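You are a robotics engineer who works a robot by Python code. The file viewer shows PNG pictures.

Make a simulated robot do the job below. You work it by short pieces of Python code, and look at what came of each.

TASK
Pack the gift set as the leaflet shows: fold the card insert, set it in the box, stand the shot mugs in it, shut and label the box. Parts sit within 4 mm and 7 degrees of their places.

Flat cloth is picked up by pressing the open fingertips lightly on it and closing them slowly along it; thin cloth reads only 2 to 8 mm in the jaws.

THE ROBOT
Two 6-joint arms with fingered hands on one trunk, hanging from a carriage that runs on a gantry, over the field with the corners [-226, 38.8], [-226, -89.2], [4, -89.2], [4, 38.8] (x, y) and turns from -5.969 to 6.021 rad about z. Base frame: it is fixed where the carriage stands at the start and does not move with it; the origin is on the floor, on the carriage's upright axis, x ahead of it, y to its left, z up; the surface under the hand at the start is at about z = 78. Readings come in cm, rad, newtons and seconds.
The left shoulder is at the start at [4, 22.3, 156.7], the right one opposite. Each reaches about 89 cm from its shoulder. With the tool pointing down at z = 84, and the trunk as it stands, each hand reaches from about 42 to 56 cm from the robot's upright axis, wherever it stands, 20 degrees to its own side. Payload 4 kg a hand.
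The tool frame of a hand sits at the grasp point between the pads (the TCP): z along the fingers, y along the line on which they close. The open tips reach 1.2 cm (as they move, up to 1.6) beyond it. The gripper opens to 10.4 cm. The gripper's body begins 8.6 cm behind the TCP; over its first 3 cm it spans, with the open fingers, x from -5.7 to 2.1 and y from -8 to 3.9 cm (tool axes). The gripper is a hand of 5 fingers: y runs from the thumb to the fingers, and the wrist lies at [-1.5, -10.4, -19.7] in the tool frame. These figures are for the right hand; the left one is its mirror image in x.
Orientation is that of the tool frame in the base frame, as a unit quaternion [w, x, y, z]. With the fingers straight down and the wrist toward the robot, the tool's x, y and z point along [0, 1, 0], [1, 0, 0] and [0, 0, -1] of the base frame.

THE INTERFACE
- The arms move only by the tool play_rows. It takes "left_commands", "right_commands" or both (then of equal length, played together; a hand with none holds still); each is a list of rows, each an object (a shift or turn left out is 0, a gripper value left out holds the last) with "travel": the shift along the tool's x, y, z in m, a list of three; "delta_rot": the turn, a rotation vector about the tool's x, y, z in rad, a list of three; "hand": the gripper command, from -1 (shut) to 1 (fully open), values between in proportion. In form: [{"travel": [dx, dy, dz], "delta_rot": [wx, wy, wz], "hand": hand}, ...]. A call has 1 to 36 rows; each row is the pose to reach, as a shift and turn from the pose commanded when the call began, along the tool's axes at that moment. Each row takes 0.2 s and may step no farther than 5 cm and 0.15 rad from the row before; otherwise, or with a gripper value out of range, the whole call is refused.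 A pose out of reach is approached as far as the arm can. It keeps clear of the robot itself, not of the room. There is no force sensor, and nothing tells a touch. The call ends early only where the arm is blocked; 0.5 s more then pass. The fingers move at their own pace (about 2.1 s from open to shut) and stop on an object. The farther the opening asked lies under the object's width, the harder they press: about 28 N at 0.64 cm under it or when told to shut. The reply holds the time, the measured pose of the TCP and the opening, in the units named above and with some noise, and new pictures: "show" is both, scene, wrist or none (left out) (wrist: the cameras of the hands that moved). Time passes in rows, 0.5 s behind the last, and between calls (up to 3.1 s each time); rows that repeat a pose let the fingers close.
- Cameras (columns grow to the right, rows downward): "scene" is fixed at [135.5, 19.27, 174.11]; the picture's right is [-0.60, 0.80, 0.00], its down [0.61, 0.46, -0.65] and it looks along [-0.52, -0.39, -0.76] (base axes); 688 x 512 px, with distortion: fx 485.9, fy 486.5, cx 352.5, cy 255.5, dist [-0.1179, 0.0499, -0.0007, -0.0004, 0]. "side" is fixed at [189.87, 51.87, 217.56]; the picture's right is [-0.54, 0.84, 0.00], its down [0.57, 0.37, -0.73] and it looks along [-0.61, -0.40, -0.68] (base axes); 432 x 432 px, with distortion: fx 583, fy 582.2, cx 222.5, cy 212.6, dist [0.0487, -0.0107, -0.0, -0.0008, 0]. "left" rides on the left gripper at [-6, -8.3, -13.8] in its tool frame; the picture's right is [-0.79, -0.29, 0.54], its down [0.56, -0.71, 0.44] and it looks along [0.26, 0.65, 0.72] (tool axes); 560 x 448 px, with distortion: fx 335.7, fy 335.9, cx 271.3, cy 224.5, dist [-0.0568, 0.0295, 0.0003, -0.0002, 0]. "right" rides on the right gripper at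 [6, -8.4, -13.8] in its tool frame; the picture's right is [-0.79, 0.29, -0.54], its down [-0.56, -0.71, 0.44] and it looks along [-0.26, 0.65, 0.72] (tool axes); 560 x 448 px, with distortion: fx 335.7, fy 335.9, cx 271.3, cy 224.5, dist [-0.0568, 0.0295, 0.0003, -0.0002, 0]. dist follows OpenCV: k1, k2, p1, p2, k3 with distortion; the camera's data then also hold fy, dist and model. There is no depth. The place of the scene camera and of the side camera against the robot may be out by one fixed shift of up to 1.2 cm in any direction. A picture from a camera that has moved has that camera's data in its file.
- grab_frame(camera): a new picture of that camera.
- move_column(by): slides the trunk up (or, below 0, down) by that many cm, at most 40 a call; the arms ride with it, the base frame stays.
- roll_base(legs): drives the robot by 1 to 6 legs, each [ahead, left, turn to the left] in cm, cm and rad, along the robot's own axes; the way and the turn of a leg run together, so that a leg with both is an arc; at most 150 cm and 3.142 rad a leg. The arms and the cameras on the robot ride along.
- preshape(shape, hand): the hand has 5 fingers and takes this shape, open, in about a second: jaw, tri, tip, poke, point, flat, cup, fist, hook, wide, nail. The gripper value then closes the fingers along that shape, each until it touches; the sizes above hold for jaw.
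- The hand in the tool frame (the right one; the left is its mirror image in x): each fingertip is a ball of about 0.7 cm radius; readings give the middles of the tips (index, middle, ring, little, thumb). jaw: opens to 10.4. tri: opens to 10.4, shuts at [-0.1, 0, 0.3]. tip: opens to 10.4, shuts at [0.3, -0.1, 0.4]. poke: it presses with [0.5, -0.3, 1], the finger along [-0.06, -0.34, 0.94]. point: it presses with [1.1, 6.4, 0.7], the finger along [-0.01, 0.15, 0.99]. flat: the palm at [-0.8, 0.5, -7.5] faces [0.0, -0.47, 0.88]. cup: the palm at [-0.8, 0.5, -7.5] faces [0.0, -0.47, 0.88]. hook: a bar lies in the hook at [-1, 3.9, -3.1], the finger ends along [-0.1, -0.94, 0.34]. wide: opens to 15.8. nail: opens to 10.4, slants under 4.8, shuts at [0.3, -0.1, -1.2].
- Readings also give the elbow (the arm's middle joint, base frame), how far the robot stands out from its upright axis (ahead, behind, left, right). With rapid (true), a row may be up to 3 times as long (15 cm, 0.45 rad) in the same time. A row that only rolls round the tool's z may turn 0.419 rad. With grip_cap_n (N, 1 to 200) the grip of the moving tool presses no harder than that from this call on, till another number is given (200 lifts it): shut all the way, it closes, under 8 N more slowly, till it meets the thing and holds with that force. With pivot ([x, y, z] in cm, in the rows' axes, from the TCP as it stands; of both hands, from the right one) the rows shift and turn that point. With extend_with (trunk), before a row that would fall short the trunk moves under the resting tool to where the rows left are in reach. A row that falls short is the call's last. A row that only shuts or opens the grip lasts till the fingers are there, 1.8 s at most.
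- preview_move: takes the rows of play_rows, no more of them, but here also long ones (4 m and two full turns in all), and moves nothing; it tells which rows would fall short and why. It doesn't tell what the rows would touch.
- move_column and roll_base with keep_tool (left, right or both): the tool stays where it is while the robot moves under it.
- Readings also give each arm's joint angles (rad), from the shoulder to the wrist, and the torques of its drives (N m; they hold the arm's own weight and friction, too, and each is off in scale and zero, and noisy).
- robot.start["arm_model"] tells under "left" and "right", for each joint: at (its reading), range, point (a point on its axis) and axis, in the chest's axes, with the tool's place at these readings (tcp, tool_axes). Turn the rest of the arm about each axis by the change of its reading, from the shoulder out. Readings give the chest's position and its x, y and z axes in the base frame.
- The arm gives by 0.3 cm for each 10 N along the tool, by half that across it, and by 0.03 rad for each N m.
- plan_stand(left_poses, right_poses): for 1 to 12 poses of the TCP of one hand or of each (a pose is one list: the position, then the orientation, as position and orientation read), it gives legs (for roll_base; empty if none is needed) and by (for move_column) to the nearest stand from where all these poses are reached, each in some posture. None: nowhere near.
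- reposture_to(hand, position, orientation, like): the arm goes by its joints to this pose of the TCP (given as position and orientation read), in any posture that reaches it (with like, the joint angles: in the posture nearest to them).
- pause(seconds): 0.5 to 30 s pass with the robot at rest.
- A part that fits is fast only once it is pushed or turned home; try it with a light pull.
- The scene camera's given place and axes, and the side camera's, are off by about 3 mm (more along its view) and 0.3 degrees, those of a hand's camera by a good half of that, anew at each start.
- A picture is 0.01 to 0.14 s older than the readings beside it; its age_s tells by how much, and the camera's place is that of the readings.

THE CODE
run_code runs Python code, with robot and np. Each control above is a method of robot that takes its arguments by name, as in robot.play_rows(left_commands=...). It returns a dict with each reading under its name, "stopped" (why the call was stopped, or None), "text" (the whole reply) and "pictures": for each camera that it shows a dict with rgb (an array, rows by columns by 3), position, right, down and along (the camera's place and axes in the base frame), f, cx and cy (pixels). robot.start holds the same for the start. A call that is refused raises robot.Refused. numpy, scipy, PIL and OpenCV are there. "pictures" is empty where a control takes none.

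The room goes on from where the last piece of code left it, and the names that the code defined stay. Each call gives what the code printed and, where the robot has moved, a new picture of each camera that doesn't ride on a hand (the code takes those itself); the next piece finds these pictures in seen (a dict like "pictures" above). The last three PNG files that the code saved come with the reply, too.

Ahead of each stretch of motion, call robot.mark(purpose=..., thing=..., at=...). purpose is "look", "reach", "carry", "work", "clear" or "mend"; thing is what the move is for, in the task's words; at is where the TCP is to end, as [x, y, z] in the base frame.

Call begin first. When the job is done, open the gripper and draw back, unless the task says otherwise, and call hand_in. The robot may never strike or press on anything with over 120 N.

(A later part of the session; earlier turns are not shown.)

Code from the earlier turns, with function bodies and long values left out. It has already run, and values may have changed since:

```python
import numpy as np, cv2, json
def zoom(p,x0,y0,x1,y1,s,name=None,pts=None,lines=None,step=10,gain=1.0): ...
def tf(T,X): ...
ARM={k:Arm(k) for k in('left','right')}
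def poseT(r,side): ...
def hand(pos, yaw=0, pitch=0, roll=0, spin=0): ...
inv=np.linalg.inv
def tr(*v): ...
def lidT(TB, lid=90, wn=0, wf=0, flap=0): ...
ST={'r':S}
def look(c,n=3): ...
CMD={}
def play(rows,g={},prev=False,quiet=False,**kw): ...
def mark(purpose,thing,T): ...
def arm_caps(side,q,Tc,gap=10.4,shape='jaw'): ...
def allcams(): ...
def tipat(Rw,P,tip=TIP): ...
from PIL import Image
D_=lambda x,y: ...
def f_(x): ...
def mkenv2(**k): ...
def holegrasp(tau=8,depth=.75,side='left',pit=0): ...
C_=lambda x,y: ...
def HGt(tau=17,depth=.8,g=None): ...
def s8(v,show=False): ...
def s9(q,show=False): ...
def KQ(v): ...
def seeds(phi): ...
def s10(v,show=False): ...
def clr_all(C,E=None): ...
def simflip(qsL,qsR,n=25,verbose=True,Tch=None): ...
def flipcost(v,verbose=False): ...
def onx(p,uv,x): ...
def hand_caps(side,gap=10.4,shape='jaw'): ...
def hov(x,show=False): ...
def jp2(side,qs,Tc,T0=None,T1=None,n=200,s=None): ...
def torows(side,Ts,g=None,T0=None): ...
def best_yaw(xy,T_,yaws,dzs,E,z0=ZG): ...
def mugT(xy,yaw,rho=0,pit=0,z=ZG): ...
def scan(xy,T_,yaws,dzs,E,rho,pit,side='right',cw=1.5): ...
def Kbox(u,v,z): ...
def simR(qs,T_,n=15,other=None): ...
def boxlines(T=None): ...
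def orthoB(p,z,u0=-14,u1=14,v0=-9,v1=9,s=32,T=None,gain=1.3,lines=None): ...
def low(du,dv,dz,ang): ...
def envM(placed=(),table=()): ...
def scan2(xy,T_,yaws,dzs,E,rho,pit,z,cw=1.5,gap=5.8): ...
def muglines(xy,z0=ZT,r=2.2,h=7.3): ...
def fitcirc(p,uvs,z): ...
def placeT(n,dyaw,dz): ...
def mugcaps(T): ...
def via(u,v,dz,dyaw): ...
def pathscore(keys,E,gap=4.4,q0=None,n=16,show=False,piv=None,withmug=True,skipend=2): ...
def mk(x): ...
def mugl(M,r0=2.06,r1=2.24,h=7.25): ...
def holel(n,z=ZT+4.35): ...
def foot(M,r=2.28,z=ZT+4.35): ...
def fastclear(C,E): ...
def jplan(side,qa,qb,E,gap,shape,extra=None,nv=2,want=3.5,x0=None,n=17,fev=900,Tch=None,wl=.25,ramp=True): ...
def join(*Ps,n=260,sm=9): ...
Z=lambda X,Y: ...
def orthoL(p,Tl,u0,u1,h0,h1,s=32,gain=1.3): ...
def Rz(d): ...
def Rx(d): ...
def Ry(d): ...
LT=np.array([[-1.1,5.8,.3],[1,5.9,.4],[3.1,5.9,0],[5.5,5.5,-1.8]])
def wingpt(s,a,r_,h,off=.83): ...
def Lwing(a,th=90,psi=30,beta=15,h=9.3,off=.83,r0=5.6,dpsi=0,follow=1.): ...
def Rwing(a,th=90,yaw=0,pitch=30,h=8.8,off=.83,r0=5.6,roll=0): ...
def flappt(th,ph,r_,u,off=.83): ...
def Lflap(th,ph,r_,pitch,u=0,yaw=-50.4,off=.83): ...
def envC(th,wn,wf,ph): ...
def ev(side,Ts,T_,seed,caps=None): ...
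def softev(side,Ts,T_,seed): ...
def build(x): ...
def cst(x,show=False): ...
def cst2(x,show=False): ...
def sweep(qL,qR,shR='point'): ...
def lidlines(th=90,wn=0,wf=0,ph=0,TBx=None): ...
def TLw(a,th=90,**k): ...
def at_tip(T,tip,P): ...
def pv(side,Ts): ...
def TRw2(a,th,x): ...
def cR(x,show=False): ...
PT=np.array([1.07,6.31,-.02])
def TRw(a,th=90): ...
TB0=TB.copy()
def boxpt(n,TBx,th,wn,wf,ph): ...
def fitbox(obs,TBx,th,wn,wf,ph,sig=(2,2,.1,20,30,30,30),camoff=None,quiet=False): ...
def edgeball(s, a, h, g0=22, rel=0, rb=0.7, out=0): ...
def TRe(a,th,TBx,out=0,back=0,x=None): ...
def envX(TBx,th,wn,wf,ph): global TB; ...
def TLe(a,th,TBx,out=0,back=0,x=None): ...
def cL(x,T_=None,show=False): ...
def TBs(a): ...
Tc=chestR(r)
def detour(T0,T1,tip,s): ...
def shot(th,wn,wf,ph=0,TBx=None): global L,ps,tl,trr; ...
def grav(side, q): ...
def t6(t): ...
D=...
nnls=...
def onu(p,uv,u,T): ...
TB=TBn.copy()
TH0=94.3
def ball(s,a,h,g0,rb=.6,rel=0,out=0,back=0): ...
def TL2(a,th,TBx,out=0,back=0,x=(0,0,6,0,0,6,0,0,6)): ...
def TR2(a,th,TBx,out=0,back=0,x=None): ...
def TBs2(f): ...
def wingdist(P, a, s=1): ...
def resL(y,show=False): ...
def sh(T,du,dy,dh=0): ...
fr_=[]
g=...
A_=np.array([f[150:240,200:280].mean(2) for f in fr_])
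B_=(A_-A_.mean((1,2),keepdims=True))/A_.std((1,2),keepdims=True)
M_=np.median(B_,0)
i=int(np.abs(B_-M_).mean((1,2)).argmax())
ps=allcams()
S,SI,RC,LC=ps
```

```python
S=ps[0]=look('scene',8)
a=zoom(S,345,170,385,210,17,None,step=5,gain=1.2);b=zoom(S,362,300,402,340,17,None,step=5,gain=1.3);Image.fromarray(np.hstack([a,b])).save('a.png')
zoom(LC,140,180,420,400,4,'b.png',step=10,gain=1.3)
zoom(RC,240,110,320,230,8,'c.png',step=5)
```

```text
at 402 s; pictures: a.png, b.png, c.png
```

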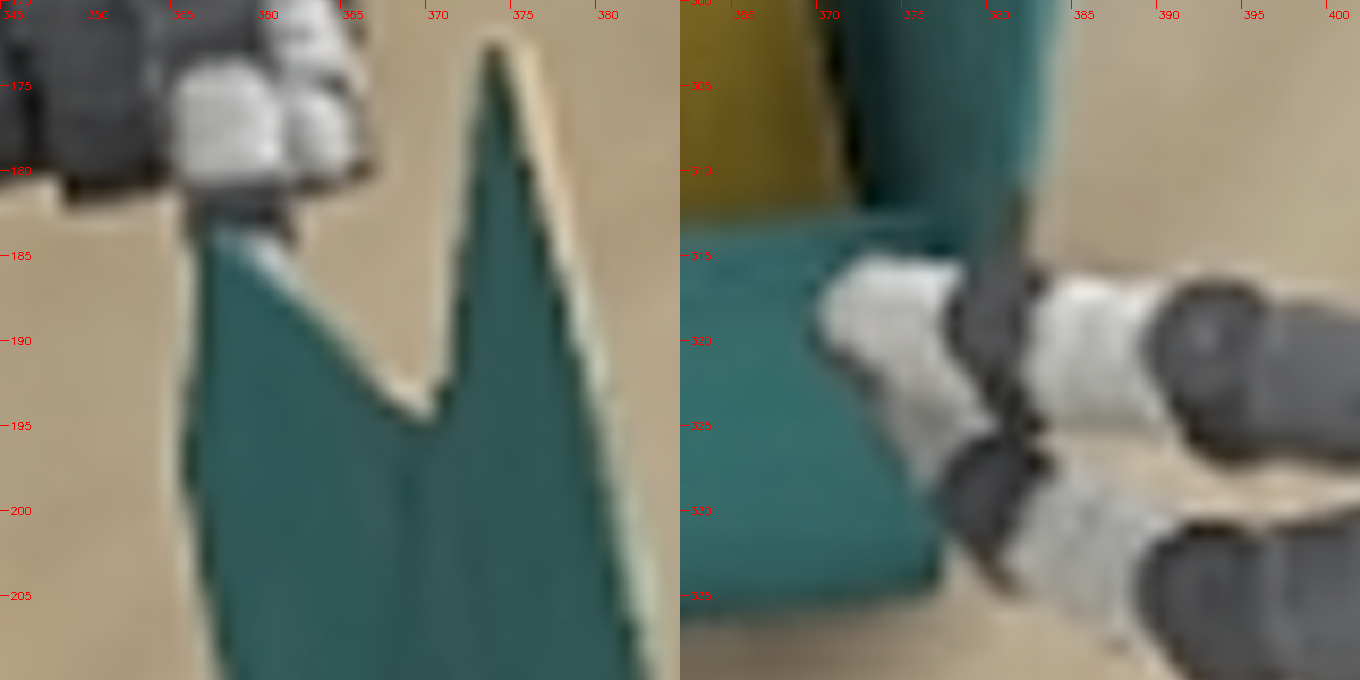

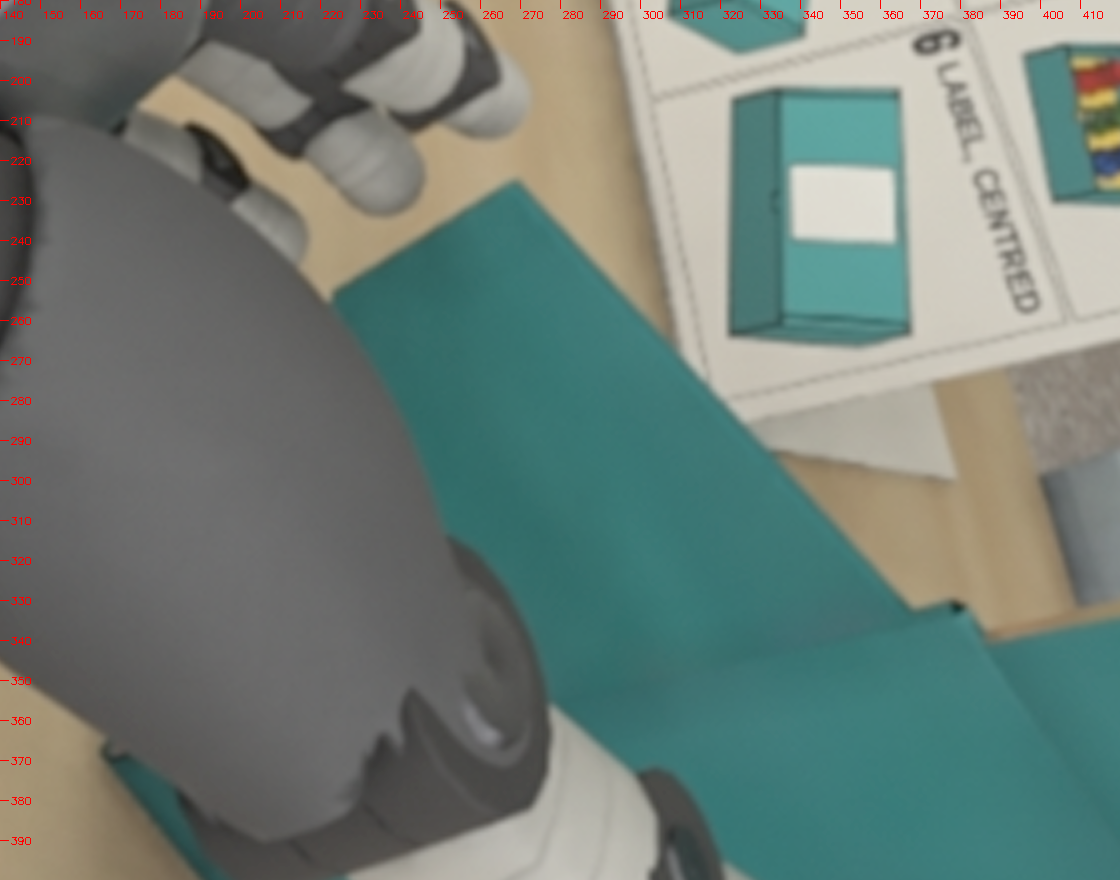

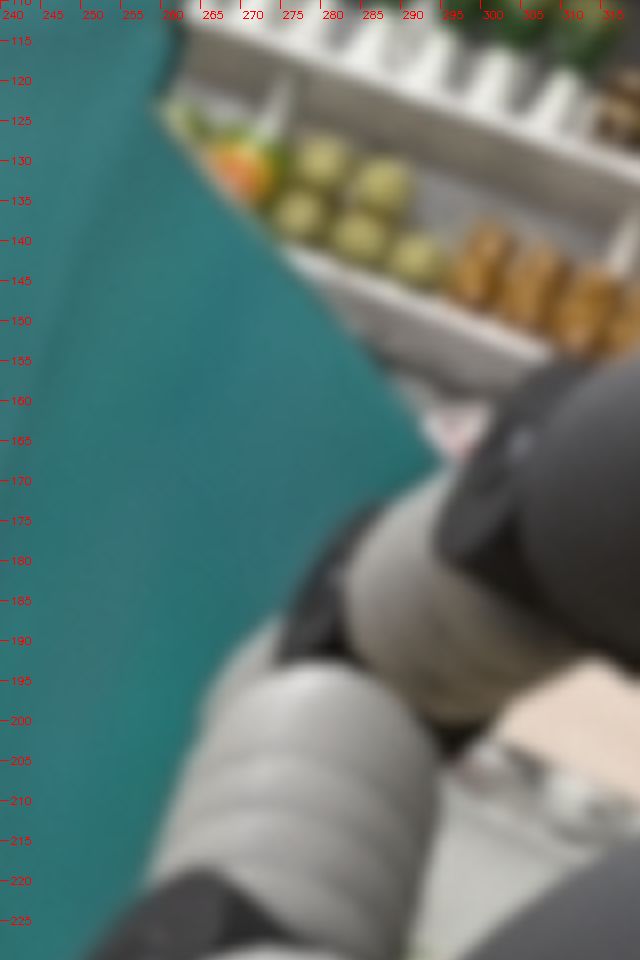

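```python
obs=[(S,('B',[-12.35,-6.95,8.23]),(307,235.3)),(S,('B',[12.35,-6.95,0]),(315.7,341)),(S,('B',[12.35,6.95,0]),(377.3,335.2)),(S,('B',[12.35,-6.95,8.23]),(313.5,321)),
(S,('N',[-18.48,0,10.05]),(357.2,183)),(S,('N',[-18.48,0,5.8]),(356,196.5)),(S,('L',[-11.28,0,12.5]),(370,194.8)),(S,('L',[11.28,0,13.5]),(387.5,269.5)),(S,('P',[-9.2,0,20.7]),(374.3,172.7)),(S,('F',[18.48,0,10.05]),(382,311)),
(RC,('B',[-12.35,6.95,0]),(179.5,361)),(RC,('B',[-12.35,-6.95,0]),(315,388.5)),(RC,('L',[-11.28,0,12.5]),(259.5,124)),(RC,('B',[12.35,6.95,0]),(179.5,258)),
(LC,('F',[18.48,0,10.05]),(269.3,224.8)),(LC,('F',[18.48,0,5.8]),(222.8,252.5)),(LC,('L',[11.28,0,13.5]),(380,330.5)),(LC,('L',[11.28,0,12.5]),(367.5,332.5)),(LC,('B',[12.35,6.95,0]),(165,367.5))]
TBn,ang=fitbox(obs,TB,95,18,14,2)
print(inv(TB0)@TBn)
Tl,Tn,Tf,_=lidT(TBn,*ang);r=ST['r']
tL=tf(inv(Tl),tf(poseT(r,'left'),LT));tR=tf(inv(Tl),tf(poseT(r,'right'),PT))
print('L tips',tL.round(2),'R',tR.round(2))
eF=tf(inv(Tl)@Tf,[18.48,0,8]);eN=tf(inv(Tl)@Tn,[-18.48,0,8]);print('edges',eF,eN)
for n,uv,u in(('far top',(382,311),eF[0]),('idx',(373.6,318.6),tL[0,0]),('mid',(376.3,324.5),tL[1,0]),('near top',(357.2,183),eN[0]),('near low',(356.2,196.5),eN[0]),('R',(359.6,189.3),tR[0])):
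    print(n,onu(S,uv,u,Tl).round(2))
```

```text
res [-0.5  0.   0.3 -0.3 -0.2 -1.2  0.  -0.2  0.6  0.2 -0.6 -0.2  0.2  0.8 -0.6  1.8  0.   0.2  0.6  0.2 -0.6 -0.2 -0.2  0.1  0.6  0.7 -0.4 -0.  -1.7
 -0.1  2.6 -2.1  0.5  0.  -2.5  1.   1.1  0.3] 
d [-0.42  0.41  0.04] angles [95.5 13.9 12.7  3.3] cam offs (box axes) [[-0.06, 0.02, 0.13], [-0.01, -0.08, 0.27], [0.07, 0.07, -0.01]]
[[ 1.   -0.07  0.    0.33]
 [ 0.07  1.    0.   -2.38]
 [ 0.    0.    1.    0.  ]
 [ 0.    0.    0.    1.  ]]
L tips [[19.25 -3.46  9.18]
 [19.22 -2.61  7.25]
 [19.49 -1.38  5.52]
 [20.51  1.09  4.1 ]] R [-18.29  -1.22   8.01]
edges [18.3  -1.58  8.  ] [-18.27  -1.73   8.  ]
far top [18.3  -1.65 10.3 ]
idx [19.25 -3.27  9.28]
mid [19.22 -2.45  7.13]
near top [-18.27  -1.79  10.25]
near low [-18.27  -1.59   5.94]
R [-18.29  -1.     8.25]
at 402 s; pictures: none, as the robot has not moved
```

```python
TB=TBn.copy();TH0=95.5;Tl0=lidT(TB,TH0)[0];Rl=Tl0[:3,:3]
RLw=(inv(Tl0)@CMD['left'])[:3,:3];RRw=CMD['right'][:3,:3].copy()
def TL3(a,th,TBx,d=None,off=.72,h=8.6,x=(0,0,-4,0,-16,-4)):
    x=np.array(x,float);t=np.clip((a-13)/70,0,1);s=np.clip((92-th)/32,0,1.4);p=x[0:3]*t;p=p*(1-s)+x[3:6]*s
    d=6.7-.5*np.clip((a-13)/87,0,1) if d is None else d
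    R_=(Rx(p[1])@Rz(-p[0])@Ry(p[2]))[:3,:3]@RLw
    P,o=wingpt(1,a,d,h,off);H=tipat(R_,P,LT[0]);do,dw=wingdist(tf(H,LT),a)
    return lidT(TBx,th)[0]@tr(*(o*(off-do.min())))@H
def Rtip(P,R_=None,TBx=None): return tipat(RRw if R_ is None else R_,tf(TB if TBx is None else TBx,P),PT)
qL=np.array(r['left_joint angles'])[[0,1,3,4,5,6]];qR=np.array(r['right_joint angles'])[[0,1,3,4,5,6]]
ql=qL
for a,th in[(13,TH0),(30,TH0),(45,TH0),(60,TH0),(80,TH0),(100,TH0),(96,75),(95,60),(95,54)]:
    A_=TL3(a,th,TB);ql,e=ARM['left'].ik(inv(Tc)@A_,ql);H=inv(lidT(TB,th)[0])@A_;do,dw=wingdist(tf(H,LT),a)
    print(a,th,ql.round(2),round(e,2),'thumb',tf(H,[0,-6,.2]).round(1),'o',do.round(2),'w',dw.round(1),'z over rim',(tf(inv(TB)@A_,LT)[:,2]-8.23).round(1))
print(tf(inv(TB)@CMD['right'],PT))
E=envX(TB,TH0,14,13,3)
for P in([-19.3,6.3,16.4],[-19,3,15.5],[-14,0,12],[-11.95,-1,8.4],[-11.95,-4,8.4]):
    B_=Rtip(P);qr,e=ARM['right'].ik(inv(Tc)@B_,qR);print(P,qr.round(2),round(e,2),clr_all(arm_caps('right',qr,Tc,0,'point'),E)[:5])
```

```text
13 95.5 [ 0.78  0.45  1.06  1.24 -1.09  0.71] 0.0 thumb [10.   7.4 11.8] o [0.72 1.55 2.8  5.43] w [6.7 6.5 6.5 6.9] z over rim [8.7 6.7 4.8 3.2]
30 95.5 [ 0.83  0.41  1.02  1.19 -1.08  0.69] 0.0 thumb [ 9.4  5.5 11.7] o [0.72 1.46 2.67 5.33] w [6.6 6.2 5.8 5.5] z over rim [8.9 6.9 5.  3.4]
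45 95.5 [ 0.84  0.37  1.01  1.15 -1.06  0.69] 0.0 thumb [ 8.4  4.1 11.5] o [0.72 1.35 2.44 4.94] w [6.5 5.9 5.3 4.3] z over rim [9.  7.  5.2 3.5]
60 95.5 [ 0.84  0.34  1.03  1.1  -1.05  0.71] 0.0 thumb [ 7.   3.  11.4] o [0.72 1.2  2.11 4.29] w [6.4 5.7 4.8 3.2] z over rim [9.1 7.1 5.3 3.7]
80 95.5 [ 0.8   0.3   1.11  1.03 -1.04  0.76] 0.0 thumb [ 4.9  2.1 11.3] o [0.72 0.97 1.56 3.08] w [6.3 5.5 4.3 2.1] z over rim [9.2 7.2 5.4 3.8]
100 95.5 [ 0.76  0.27  1.2   0.97 -1.04  0.82] 0.0 thumb [ 2.8  2.  11.2] o [0.77 0.72 0.89 1.57] w [6.2 5.3 4.1 1.4] z over rim [9.2 7.2 5.4 3.8]
96 75 [ 0.97  0.19  0.88  0.78 -1.14  0.82] 0.0 thumb [ 3.2  2.2 10. ] o [0.72 0.76 1.05 1.93] w [6.2 5.7 4.7 2.3] z over rim [6.7 4.9 3.4 2.3]
95 60 [ 1.22  0.15  0.39  0.7  -1.05  0.72] 0.0 thumb [3.3 2.3 8.9] o [0.72 0.8  1.12 2.07] w [6.2 5.9 5.2 3.1] z over rim [4.4 2.7 1.3 0.6]
95 54 [ 1.29  0.13  0.25  0.65 -1.01  0.71] 6.95 thumb [3.3 2.3 8.4] o [0.72 0.81 1.14 2.09] w [6.2 6.  5.4 3.4] z over rim [ 3.3  1.7  0.5 -0.1]
[-18.15   6.34  16.46]
[-19.3, 6.3, 16.4] [ 0.44 -0.07  1.62  1.07 -1.24 -0.72] 0.02 [(0.4, 'f0', 'wingN2'), (1.9, 'f0', 'wingN1'), (3.7, 'f0', 'wingN0'), (4.6, 'TH', 'wingN2'), (6.0, 'TH', 'wingN1')]
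[-19, 3, 15.5] [ 0.53 -0.03  1.46  1.13 -1.2  -0.79] 0.0 [(2.1, 'f0', 'wingN2'), (3.2, 'f0', 'wingN1'), (4.4, 'TH', 'wingN2'), (4.7, 'f0', 'wingN0'), (6.0, 'TH', 'wingN1')]
[-14, 0, 12] [ 0.71 -0.08  1.05  1.19 -1.09 -1.02] 0.0 [(3.3, 'f0', 'wallN'), (3.8, 'TH', 'wingN2'), (3.9, 'TH', 'wingN1'), (4.8, 'f0', 'wingN2'), (5.1, 'TH', 'wingN0')]
[-11.95, -1, 8.4] [ 0.87 -0.08  0.65  1.33 -1.   -1.28] 0.01 [(-0.6, 'f0', 'wallN'), (2.1, 'f0', 'mugs'), (2.8, 'TH', 'wallN'), (4.7, 'fc', 'wallN'), (5.0, 'TH', 'table')]
[-11.95, -4, 8.4] [ 0.91 -0.06  0.61  1.34 -0.99 -1.27] 1.91 [(0.4, 'f0', 'wallN'), (3.1, 'f0', 'front'), (3.4, 'f0', 'mugs'), (3.9, 'TH', 'wallN'), (5.9, 'fc', 'wallN')]
at 402 s; pictures: none, as the robot has not moved
```

```python
print(ARM['right'].rng.round(2))
out=[]
for v in(-1,2):
  for yw in(25,37,50):
    for pt in(35,42,50):
        for ro in(-15,0,13,28):
            B_=Rtip([-11.95,v,8.4],hand([0,0,0],yaw=yw,pitch=pt,roll=ro)[:3,:3]);qr,e=ARM['right'].ik(inv(Tc)@B_,qR)
            if e<.05:out.append((round(min(ARM['right'].margin(qr),(qr[1]+.2)*3,qr[2]*.6),2),v,yw,pt,ro,qr.round(2).tolist()))
for o in sorted(out)[::-1][:14]:print(o)
```

```text
[[-1.15  2.97]
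 [-0.4   2.57]
 [ 0.03  2.51]
 [-2.86  2.86]
 [-2.01  2.01]
 [-3.    3.  ]]
(np.float64(0.34), -1, 37, 50, -15, [0.87, -0.06, 0.58, 1.56, -0.95, -1.95])
(np.float64(0.32), -1, 37, 42, 13, [0.86, -0.08, 0.67, 1.32, -1.0, -1.27])
(np.float64(0.31), 2, 50, 42, -15, [0.95, -0.08, 0.52, 1.37, -1.12, -1.85])
(np.float64(0.31), 2, 50, 35, 0, [1.0, -0.09, 0.51, 1.2, -1.16, -1.5])
(np.float64(0.31), -1, 37, 42, 0, [0.8, -0.1, 0.8, 1.25, -0.97, -1.4])
(np.float64(0.3), 2, 37, 50, 28, [0.69, -0.1, 0.85, 1.46, -0.97, -1.09])
(np.float64(0.3), 2, 37, 50, 13, [0.69, -0.1, 0.86, 1.44, -0.96, -1.33])
(np.float64(0.3), 2, 37, 50, 0, [0.69, -0.1, 0.89, 1.42, -0.95, -1.52])
(np.float64(0.29), 2, 37, 50, -15, [0.67, -0.1, 0.93, 1.4, -0.94, -1.75])
(np.float64(0.29), -1, 37, 35, 13, [0.87, -0.1, 0.74, 1.13, -1.05, -1.11])
(np.float64(0.28), 2, 37, 42, 28, [0.73, -0.11, 0.88, 1.28, -1.05, -0.93])
(np.float64(0.26), 2, 37, 35, 28, [0.78, -0.11, 0.86, 1.15, -1.13, -0.85])
(np.float64(0.26), -1, 37, 42, -15, [0.74, -0.11, 0.91, 1.19, -0.93, -1.59])
(np.float64(0.24), 2, 50, 35, -15, [0.84, -0.12, 0.83, 1.11, -1.14, -1.59])
at 402 s; pictures: none, as the robot has not moved
```

```python
WR=[[-18.8,6.5,16.45],[-19.35,6.1,16.4],[-19.3,4.5,16.0],[-17.6,2.2,14.4],[-15,.7,12.2],[-12.9,.1,10.5],[-12.0,0,9.5],[-11.95,0,8.95],[-11.95,0,8.6],[-11.95,0,8.35]]
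PR=[Rtip(p) for p in WR]
La=TL3(12.7,TH0,TB,off=1.05);L0=CMD['left'].copy()
print(tf(inv(Tl0)@La,LT).round(2))
d_=Rl.T@(La[:3,3]-L0[:3,3]);print(d_)
WL=[(.15,.3,0),(.3,1.0,-.1),(.3,1.9,-.2),(.1,2.7,-.35),(-.35,3.15,-.5),(-.9,3.2,d_[2]),tuple(d_+[.1,.05,0]),tuple(d_),tuple(d_),tuple(d_)]
PL=[sh(L0,*w) for w in WL]
mark('mend','box (hold it down by its near rim)',PR[-1])
r=play({'left':PL,'right':PR},g={'left':1.0})
print(r['left_fingertips'],r['right_fingertips'],r['left_joint torques'],r['right_joint torques'],[l for l in r['text'].split('\n') if 'reach' in l])
shot(TH0,12,12.7,3)
```

```text
[[18.05 -0.45  8.6 ]
 [18.02  0.41  6.68]
 [18.29  1.63  4.95]
 [19.31  4.1   3.52]]
[-1.26  3.08 -0.53]
t 405.1 stopped None base [3.5, -11.78, -0.369] chest [3.7, -12.03, 119.94]
left [83.54, -6.52, 95.57] [0.34, 0.5, 0.613, -0.509] gap 9.6 q [ 0.76  0.46  1.1   1.25 -1.09  0.73]
right [69.29, -35.96, 82.2] [0.065, 0.446, 0.812, 0.371] gap 0.0 q [ 0.79 -0.09  0.79  1.29 -1.01 -1.22]
left meas-cmd [-0.24 -0.08 -0.13] [ 0.02 -0.19  0.16]
right meas-cmd [0.03 0.08 0.11] [ 0.49 -0.6   0.08]
[[-1.05, 5.8, 0.34], [0.97, 5.87, 0.44], [3.03, 5.95, -0.06], [5.5, 5.4, -1.82], [0.02, -6.02, 0.01]] [[1.24, 6.57, -0.02], [-0.95, -0.8, -5.7], [-2.64, -1.01, -6.25], [-4.24, -1.1, -6.73], [1.8, 3.06, -2.69]] [18.07, 6.66, 1.87, 8.42, 0.35, 0.15, 0.06] [19.8, -1.21, -0.48, 7.78, 0.25, 0.0, 0.04] []
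tips in lid [17.81 -0.32  8.45] [-11.73  -6.76  -0.19]
at 410 s; pictures: scene, side, a.png, b.png, c.png
```

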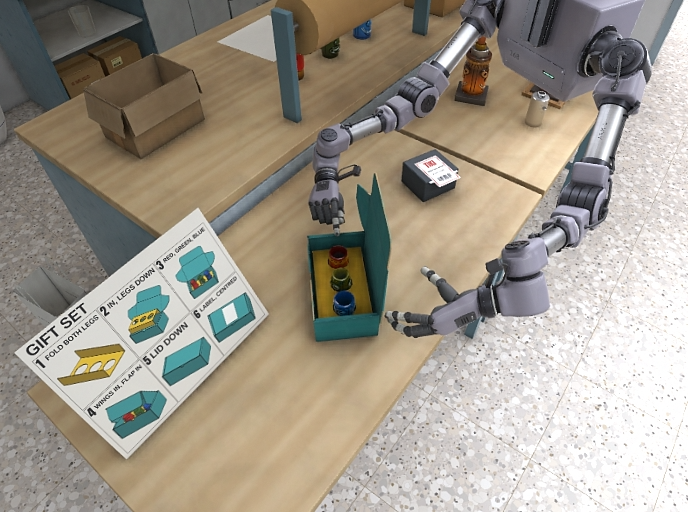

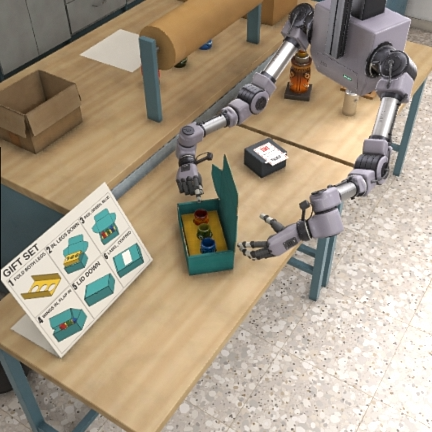

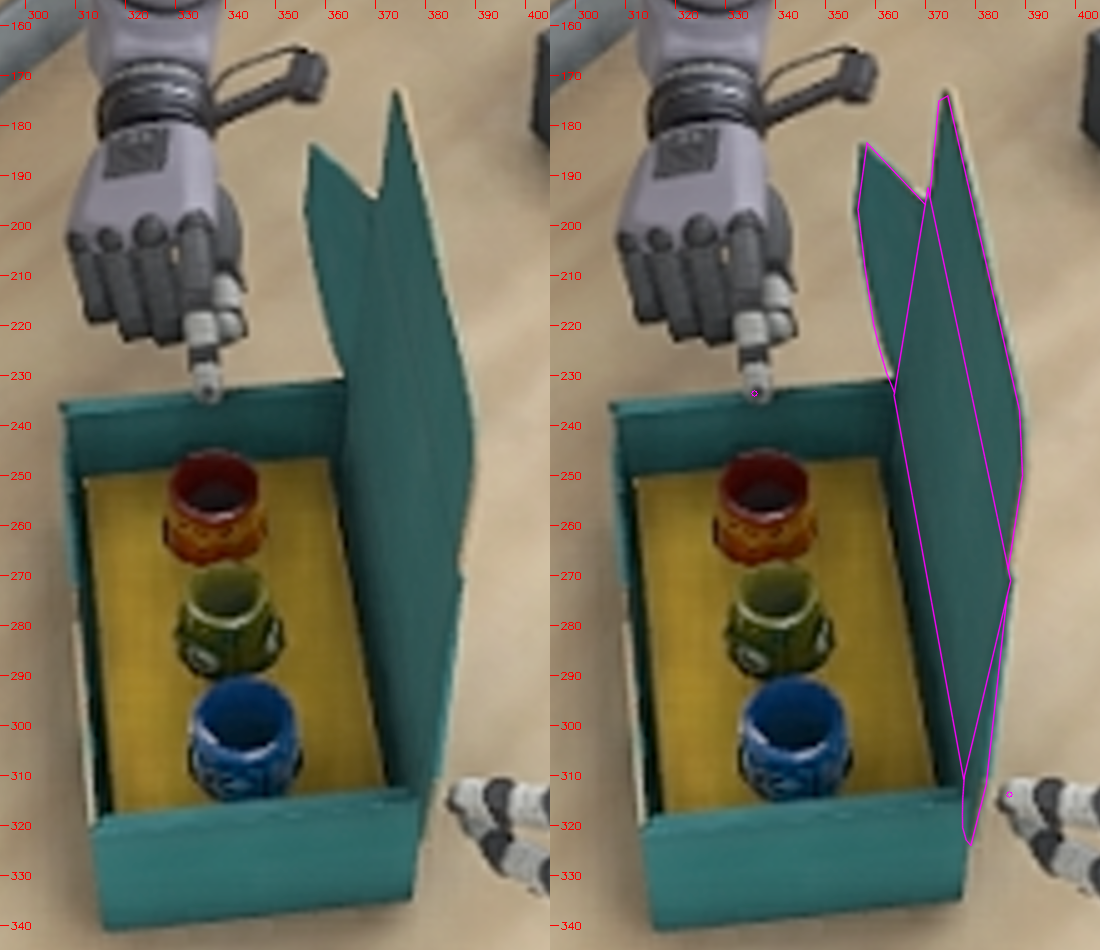

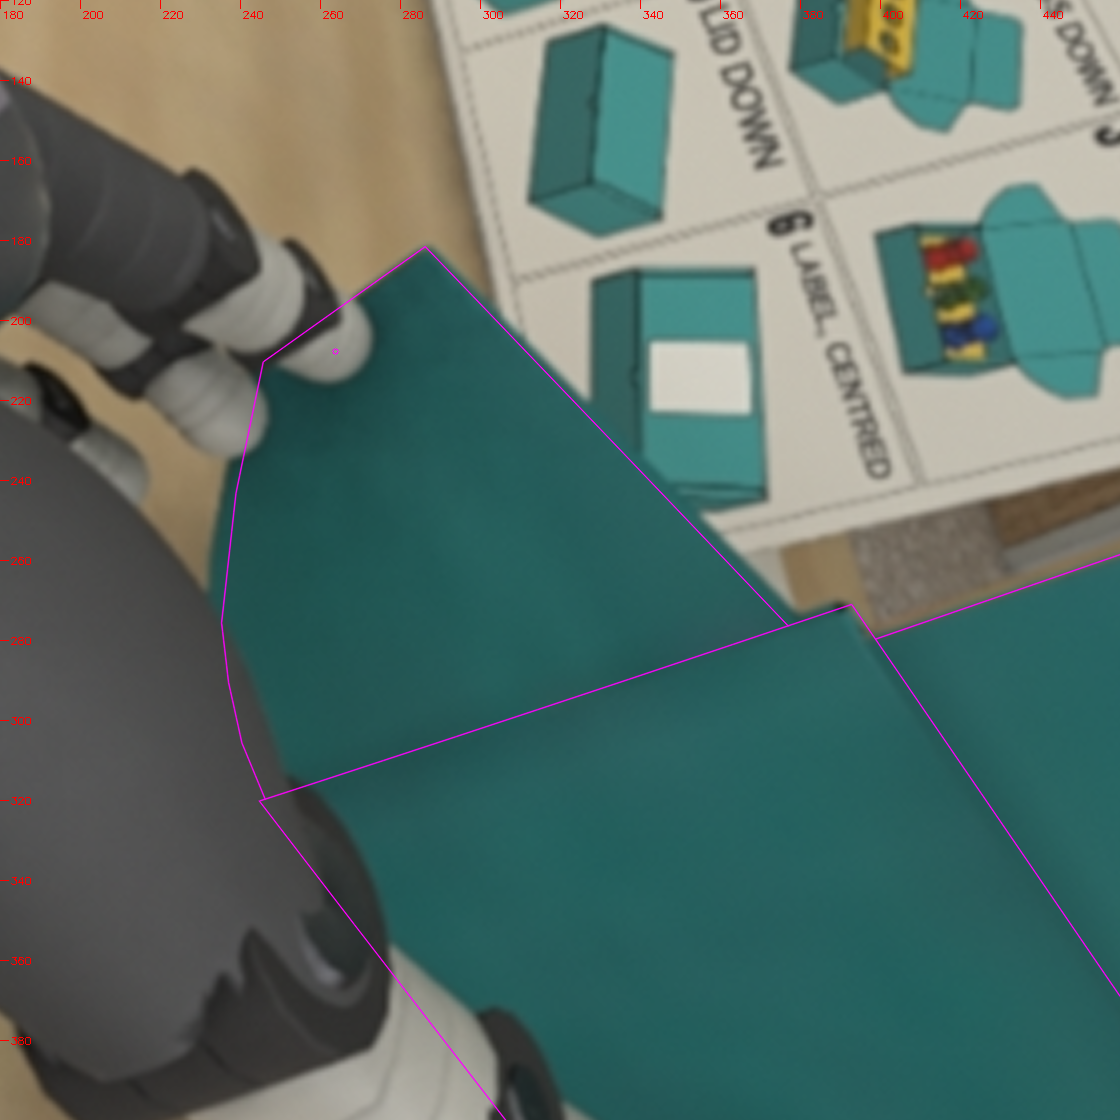

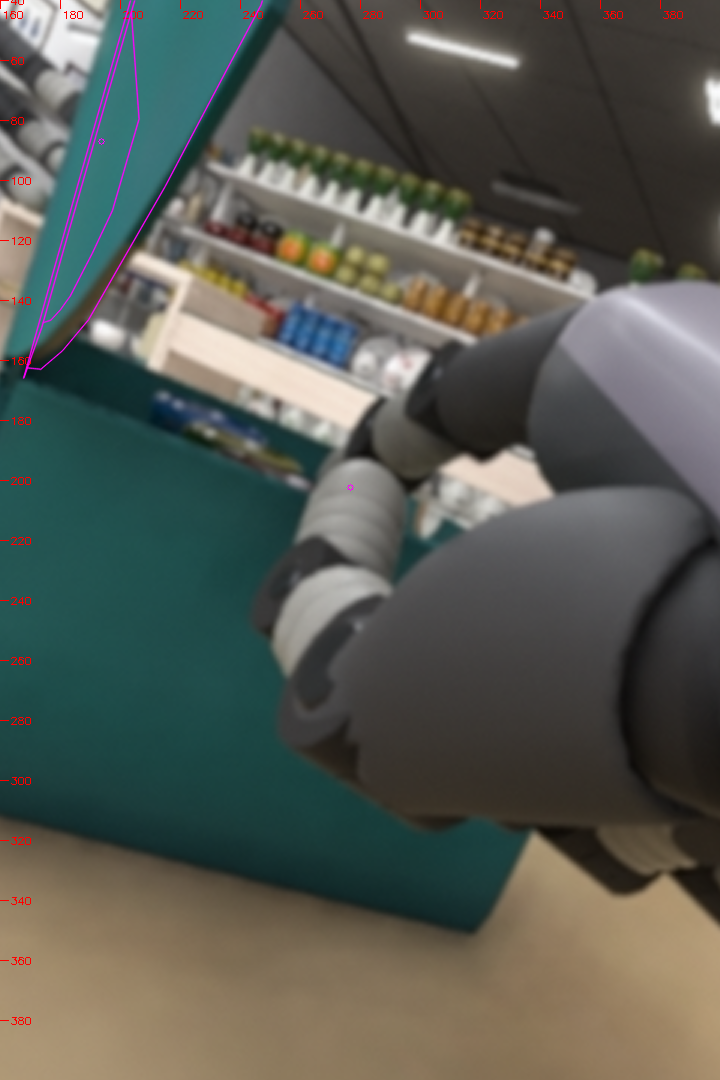

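```python
PR=[Rtip([-12.12,0,8.05]),Rtip([-12.28,0,7.78])]
PL=[TL3(12.7,TH0,TB,off=.85),TL3(13.5,TH0,TB)]
r0=r
r=play({'left':PL,'right':PR})
def force(s,r,rfree,P):
    q0=np.array(rfree[0]);q1=np.array(r[s+'_joint angles'])[[0,1,3,4,5,6]];Y0,_,_,_=grav(s,q0);Y1,Pj,A,Tw=grav(s,q1)
    m,_=nnls(np.vstack([Y0,.3*np.eye(4)]),np.r_[t6(rfree[1]),.3*np.array([2,1.2,.8,.6])])
    dt=t6(r[s+'_joint torques'])-t6(rfree[1])-(Y1-Y0)@m;J=np.array([np.cross(A[i],(P-Pj[i])/100) for i in range(6)])
    W=1/np.array([1,1,.6,.15,.15,.1]);F=np.linalg.lstsq(J*W[:,None],dt*W,rcond=None)[0];print(s,'dt',dt.round(2),'F on thing (box axes)',(F@TB[:3,:3]).round(1));return F
FREE={s:D[s][0] for s in D}
def forces(r):
    force('left',r,FREE['left'],tf(poseT(r,'left'),LT[0]));force('right',r,FREE['right'],tf(poseT(r,'right'),PT));print(r['left_fingertips'][:2],r['right_fingertips'][0],[l for l in r['text'].split('\n') if 'reach' in l])
forces(r0);forces(r)
S=look('scene',3);zoom(S,300,205,370,255,12,'a.png',step=5,gain=1.2,lines=boxlines())
```

```text
t 413.7 stopped None base [3.5, -11.78, -0.369] chest [3.85, -12.08, 119.82]
left [83.89, -6.77, 95.68] [0.34, 0.5, 0.613, -0.509] gap 9.6 q [ 0.77  0.45  1.09  1.24 -1.08  0.72]
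right [69.23, -36.12, 82.1] [0.069, 0.443, 0.811, 0.376] gap 0.0 q [ 0.8  -0.09  0.77  1.32 -1.01 -1.25]
left meas-cmd [-0.11  0.03 -0.05] [ 0.   -0.17  0.16]
right meas-cmd [0.2  0.14 0.58] [ 0.77 -1.36  0.18]
left dt [ 0.4   0.77 -0.15  0.04 -0.06 -0.06] F on thing (box axes) [-0.2  1.8  0.8]
right dt [-1.11  1.07 -0.71 -0.52  0.13 -0.1 ] F on thing (box axes) [-0.6 -0.7 -2. ]
[[-1.05, 5.8, 0.34], [0.97, 5.87, 0.44]] [1.24, 6.57, -0.02] []
left dt [ 0.12  0.68 -0.39  0.1  -0.03 -0.09] F on thing (box axes) [-0.3  1.1  0.5]
right dt [-5.92  2.8  -3.77 -2.41  0.24 -0.24] F on thing (box axes) [ -0.3  -1.9 -10.3]
[[-1.05, 5.8, 0.34], [0.97, 5.87, 0.44]] [1.25, 6.51, -0.16] []
at 415 s; pictures: scene, side, a.png
```

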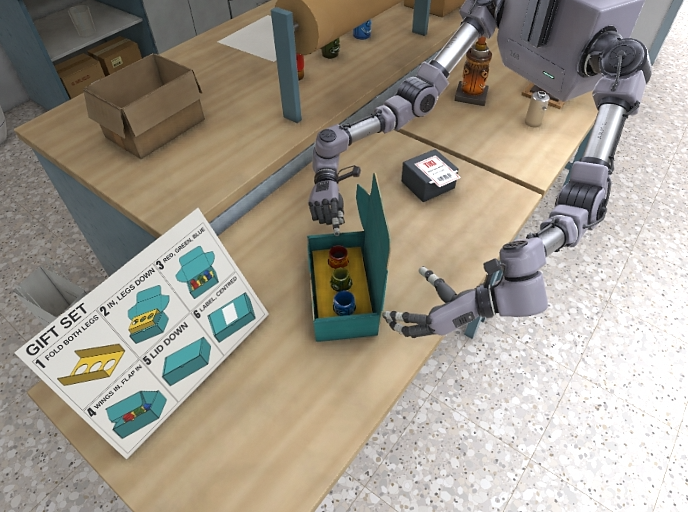

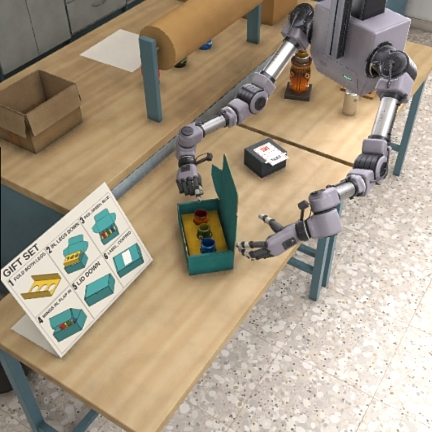

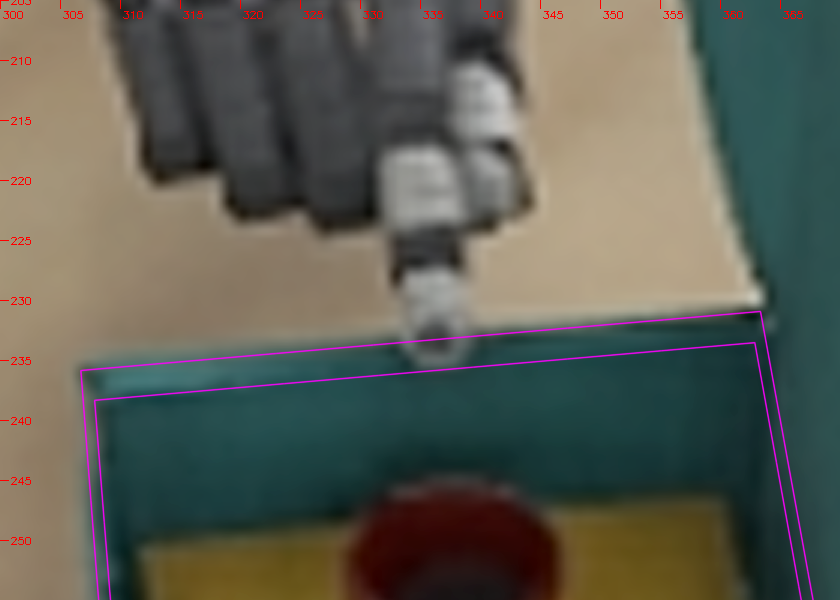

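```python
As=[14,17,22,28,34,40,44]
PL=[TL3(a,TH0-1.5*min(1,(a-13)/15),TB) for a in As]
PR=[Rtip([-12.36,0,7.55])]+[Rtip([-12.42,0,7.35])]*6
mark('work','far box wing',PL[-1])
r=play({'left':PL,'right':PR});forces(r)
shot(94,12,44,3)
```

```text
t 416.9 stopped None base [3.5, -11.78, -0.369] chest [3.86, -11.98, 119.98]
left [85.06, -10.1, 95.93] [0.334, 0.506, 0.624, -0.493] gap 9.52 q [ 0.84  0.37  1.03  1.11 -1.07  0.72]
right [69.3, -36.08, 82.19] [0.071, 0.442, 0.81, 0.38] gap 0.0 q [ 0.79 -0.08  0.76  1.34 -1.01 -1.26]
left meas-cmd [-0.18  0.21 -0.03] [ 0.06 -0.38  0.49]
right meas-cmd [0.38 0.28 1.1 ] [ 1.07 -1.8   0.17]
left dt [-0.05 -1.34 -0.03  0.4  -0.22 -0.17] F on thing (box axes) [-1.8 -1.1  0.1]
right dt [-9.75  4.32 -6.75 -3.78  0.09 -0.3 ] F on thing (box axes) [ -1.   -1.6 -16.3]
[[-1.14, 5.92, 0.31], [0.97, 5.87, 0.44]] [1.19, 6.37, -0.02] []
tips in lid [16.6  -3.81  8.63] [-12.06  -6.82  -0.06]
at 422 s; pictures: scene, side, a.png, b.png, c.png
```

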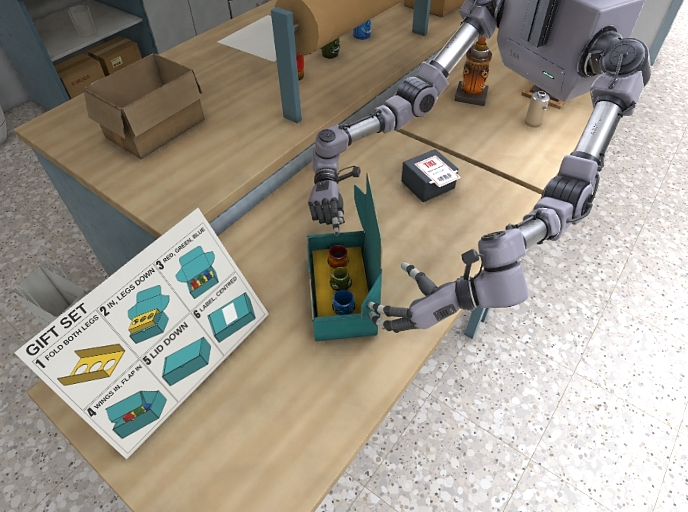

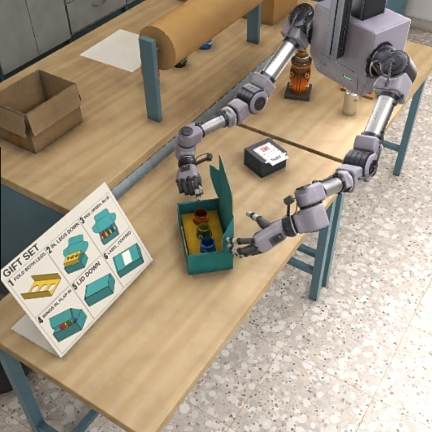

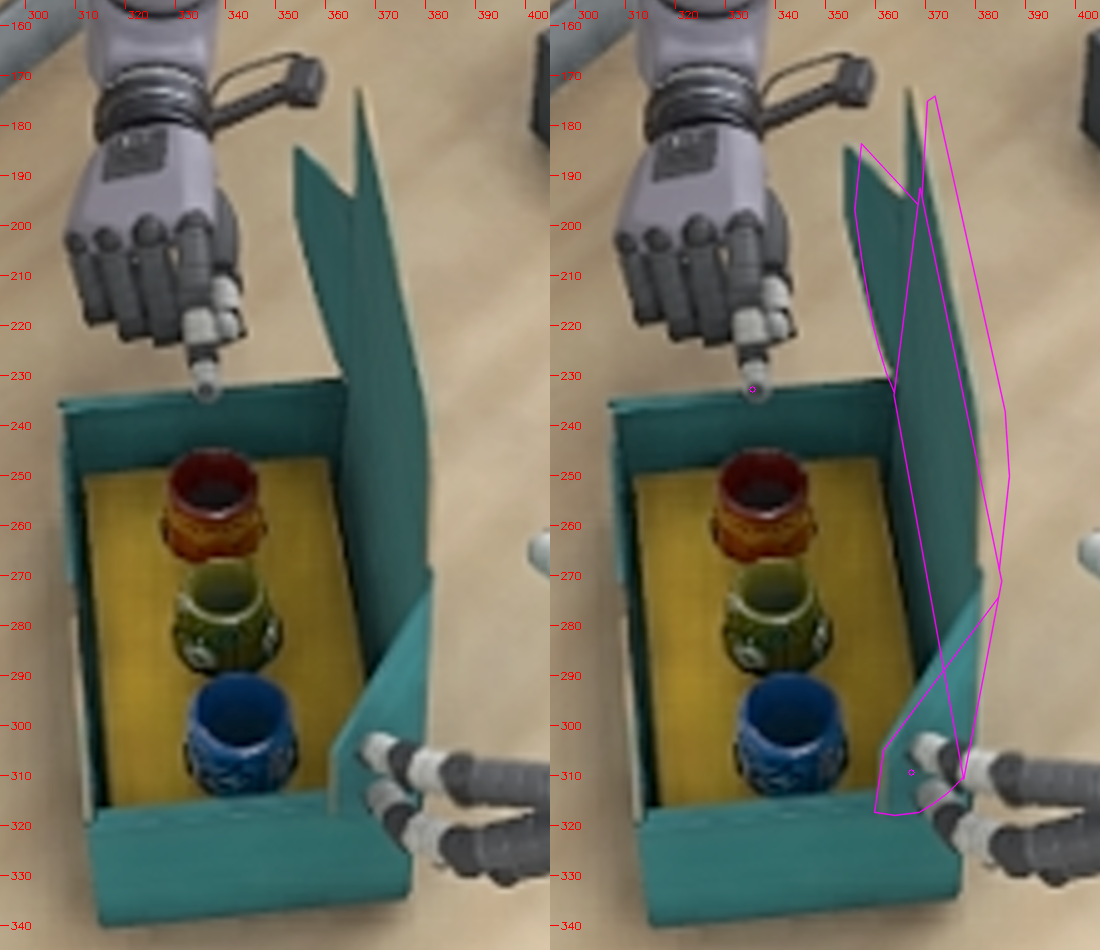

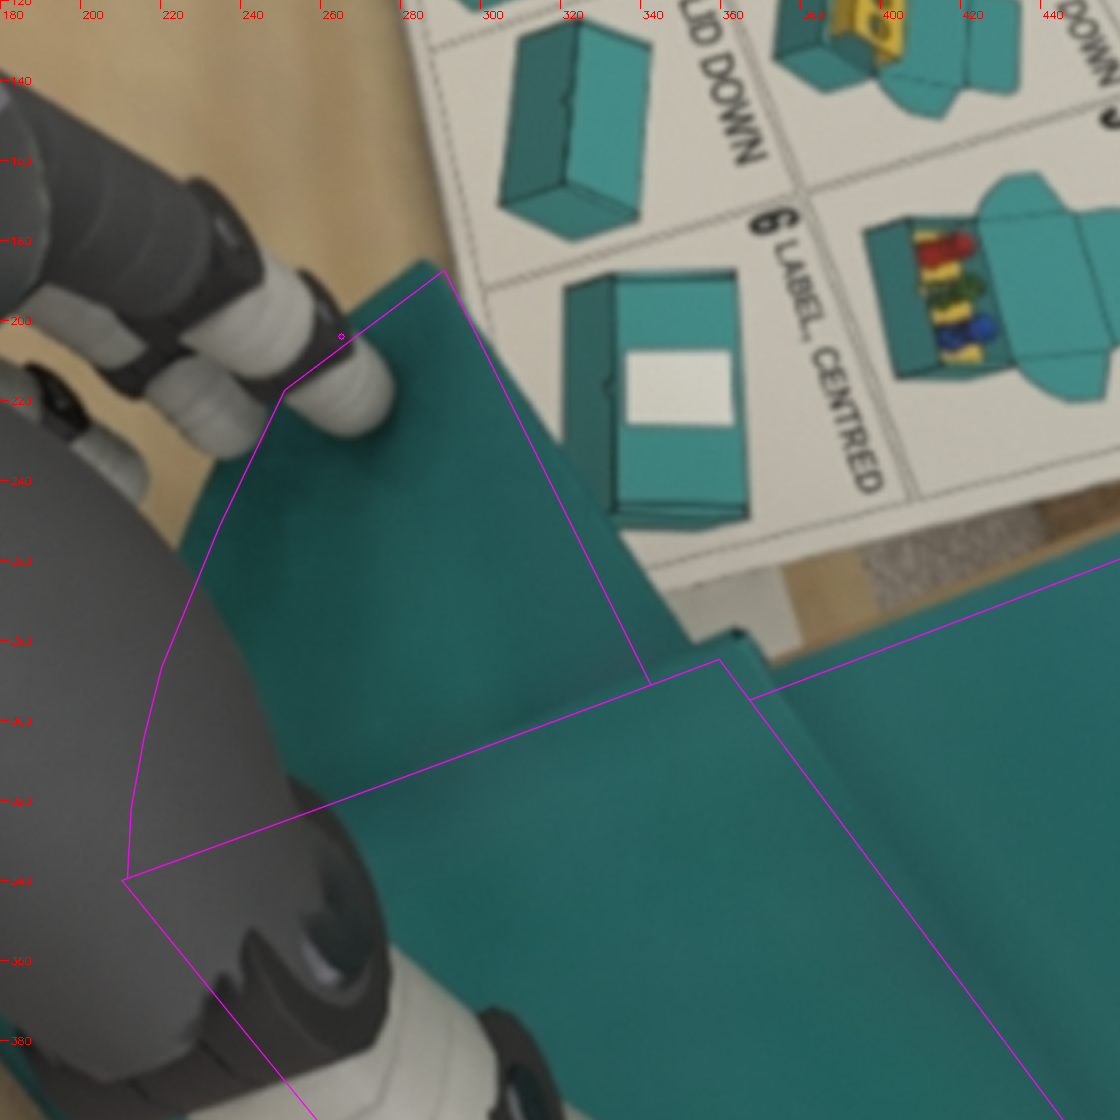

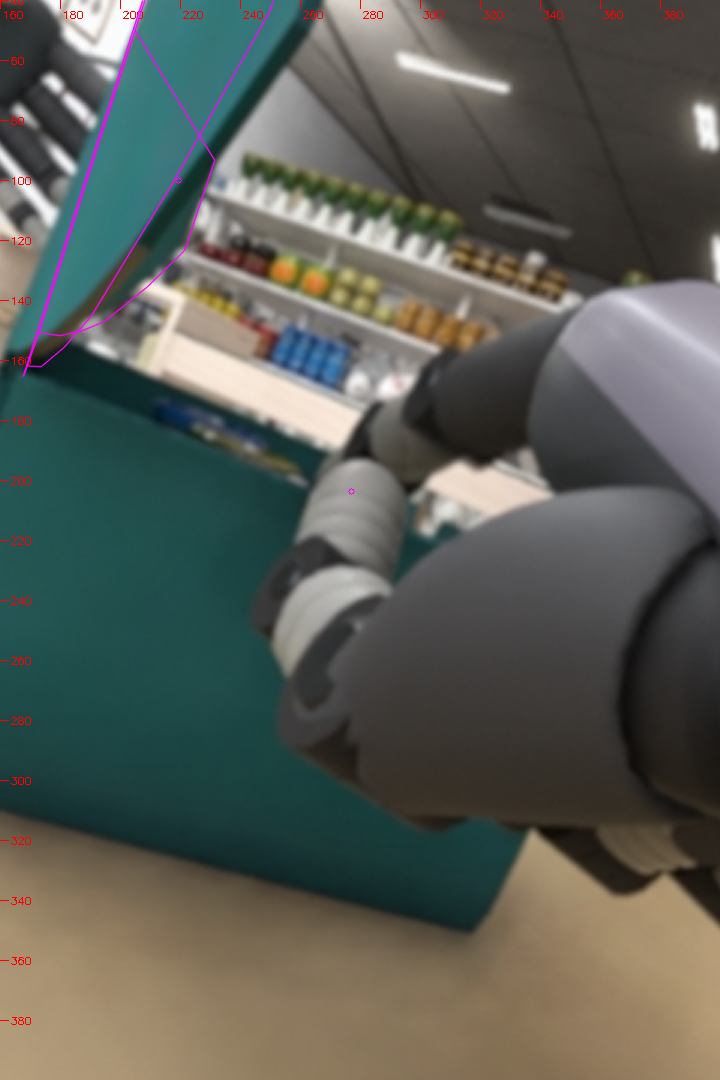

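```python
TBh=TB@tr(-.15,0,0)
As=[48,55,63,71,79,87,94,98]
PL=[TL3(a,93,TBh) for a in As]
mark('work','far box wing',PL[-1])
r=play({'left':PL});forces(r)
shot(93,12,100,3,TBh)
```

```text
t 424.4 stopped None base [3.5, -11.78, -0.369] chest [3.89, -11.98, 119.98]
left [82.97, -15.92, 96.1] [0.327, 0.515, 0.632, -0.478] gap 9.51 q [ 0.78  0.26  1.19  0.92 -1.08  0.85]
left meas-cmd [ 0.05 -0.06  0.16] [ 0.07 -0.05  0.34]
left dt [ 0.33 -1.87 -0.03  0.4  -0.21 -0.1 ] F on thing (box axes) [-1.8 -1.8 -0.3]
right dt [-11.44   5.14  -7.22  -3.95   0.01  -0.34] F on thing (box axes) [ -2.1  -1.3 -17. ]
[[-1.01, 4.83, 0.59], [0.97, 5.87, 0.44]] [1.05, 6.2, 0.05] []
tips in lid [10.28 -5.83  8.87] [-11.91  -6.97   0.06]
at 429 s; pictures: scene, side, a.png, b.png, c.png
```

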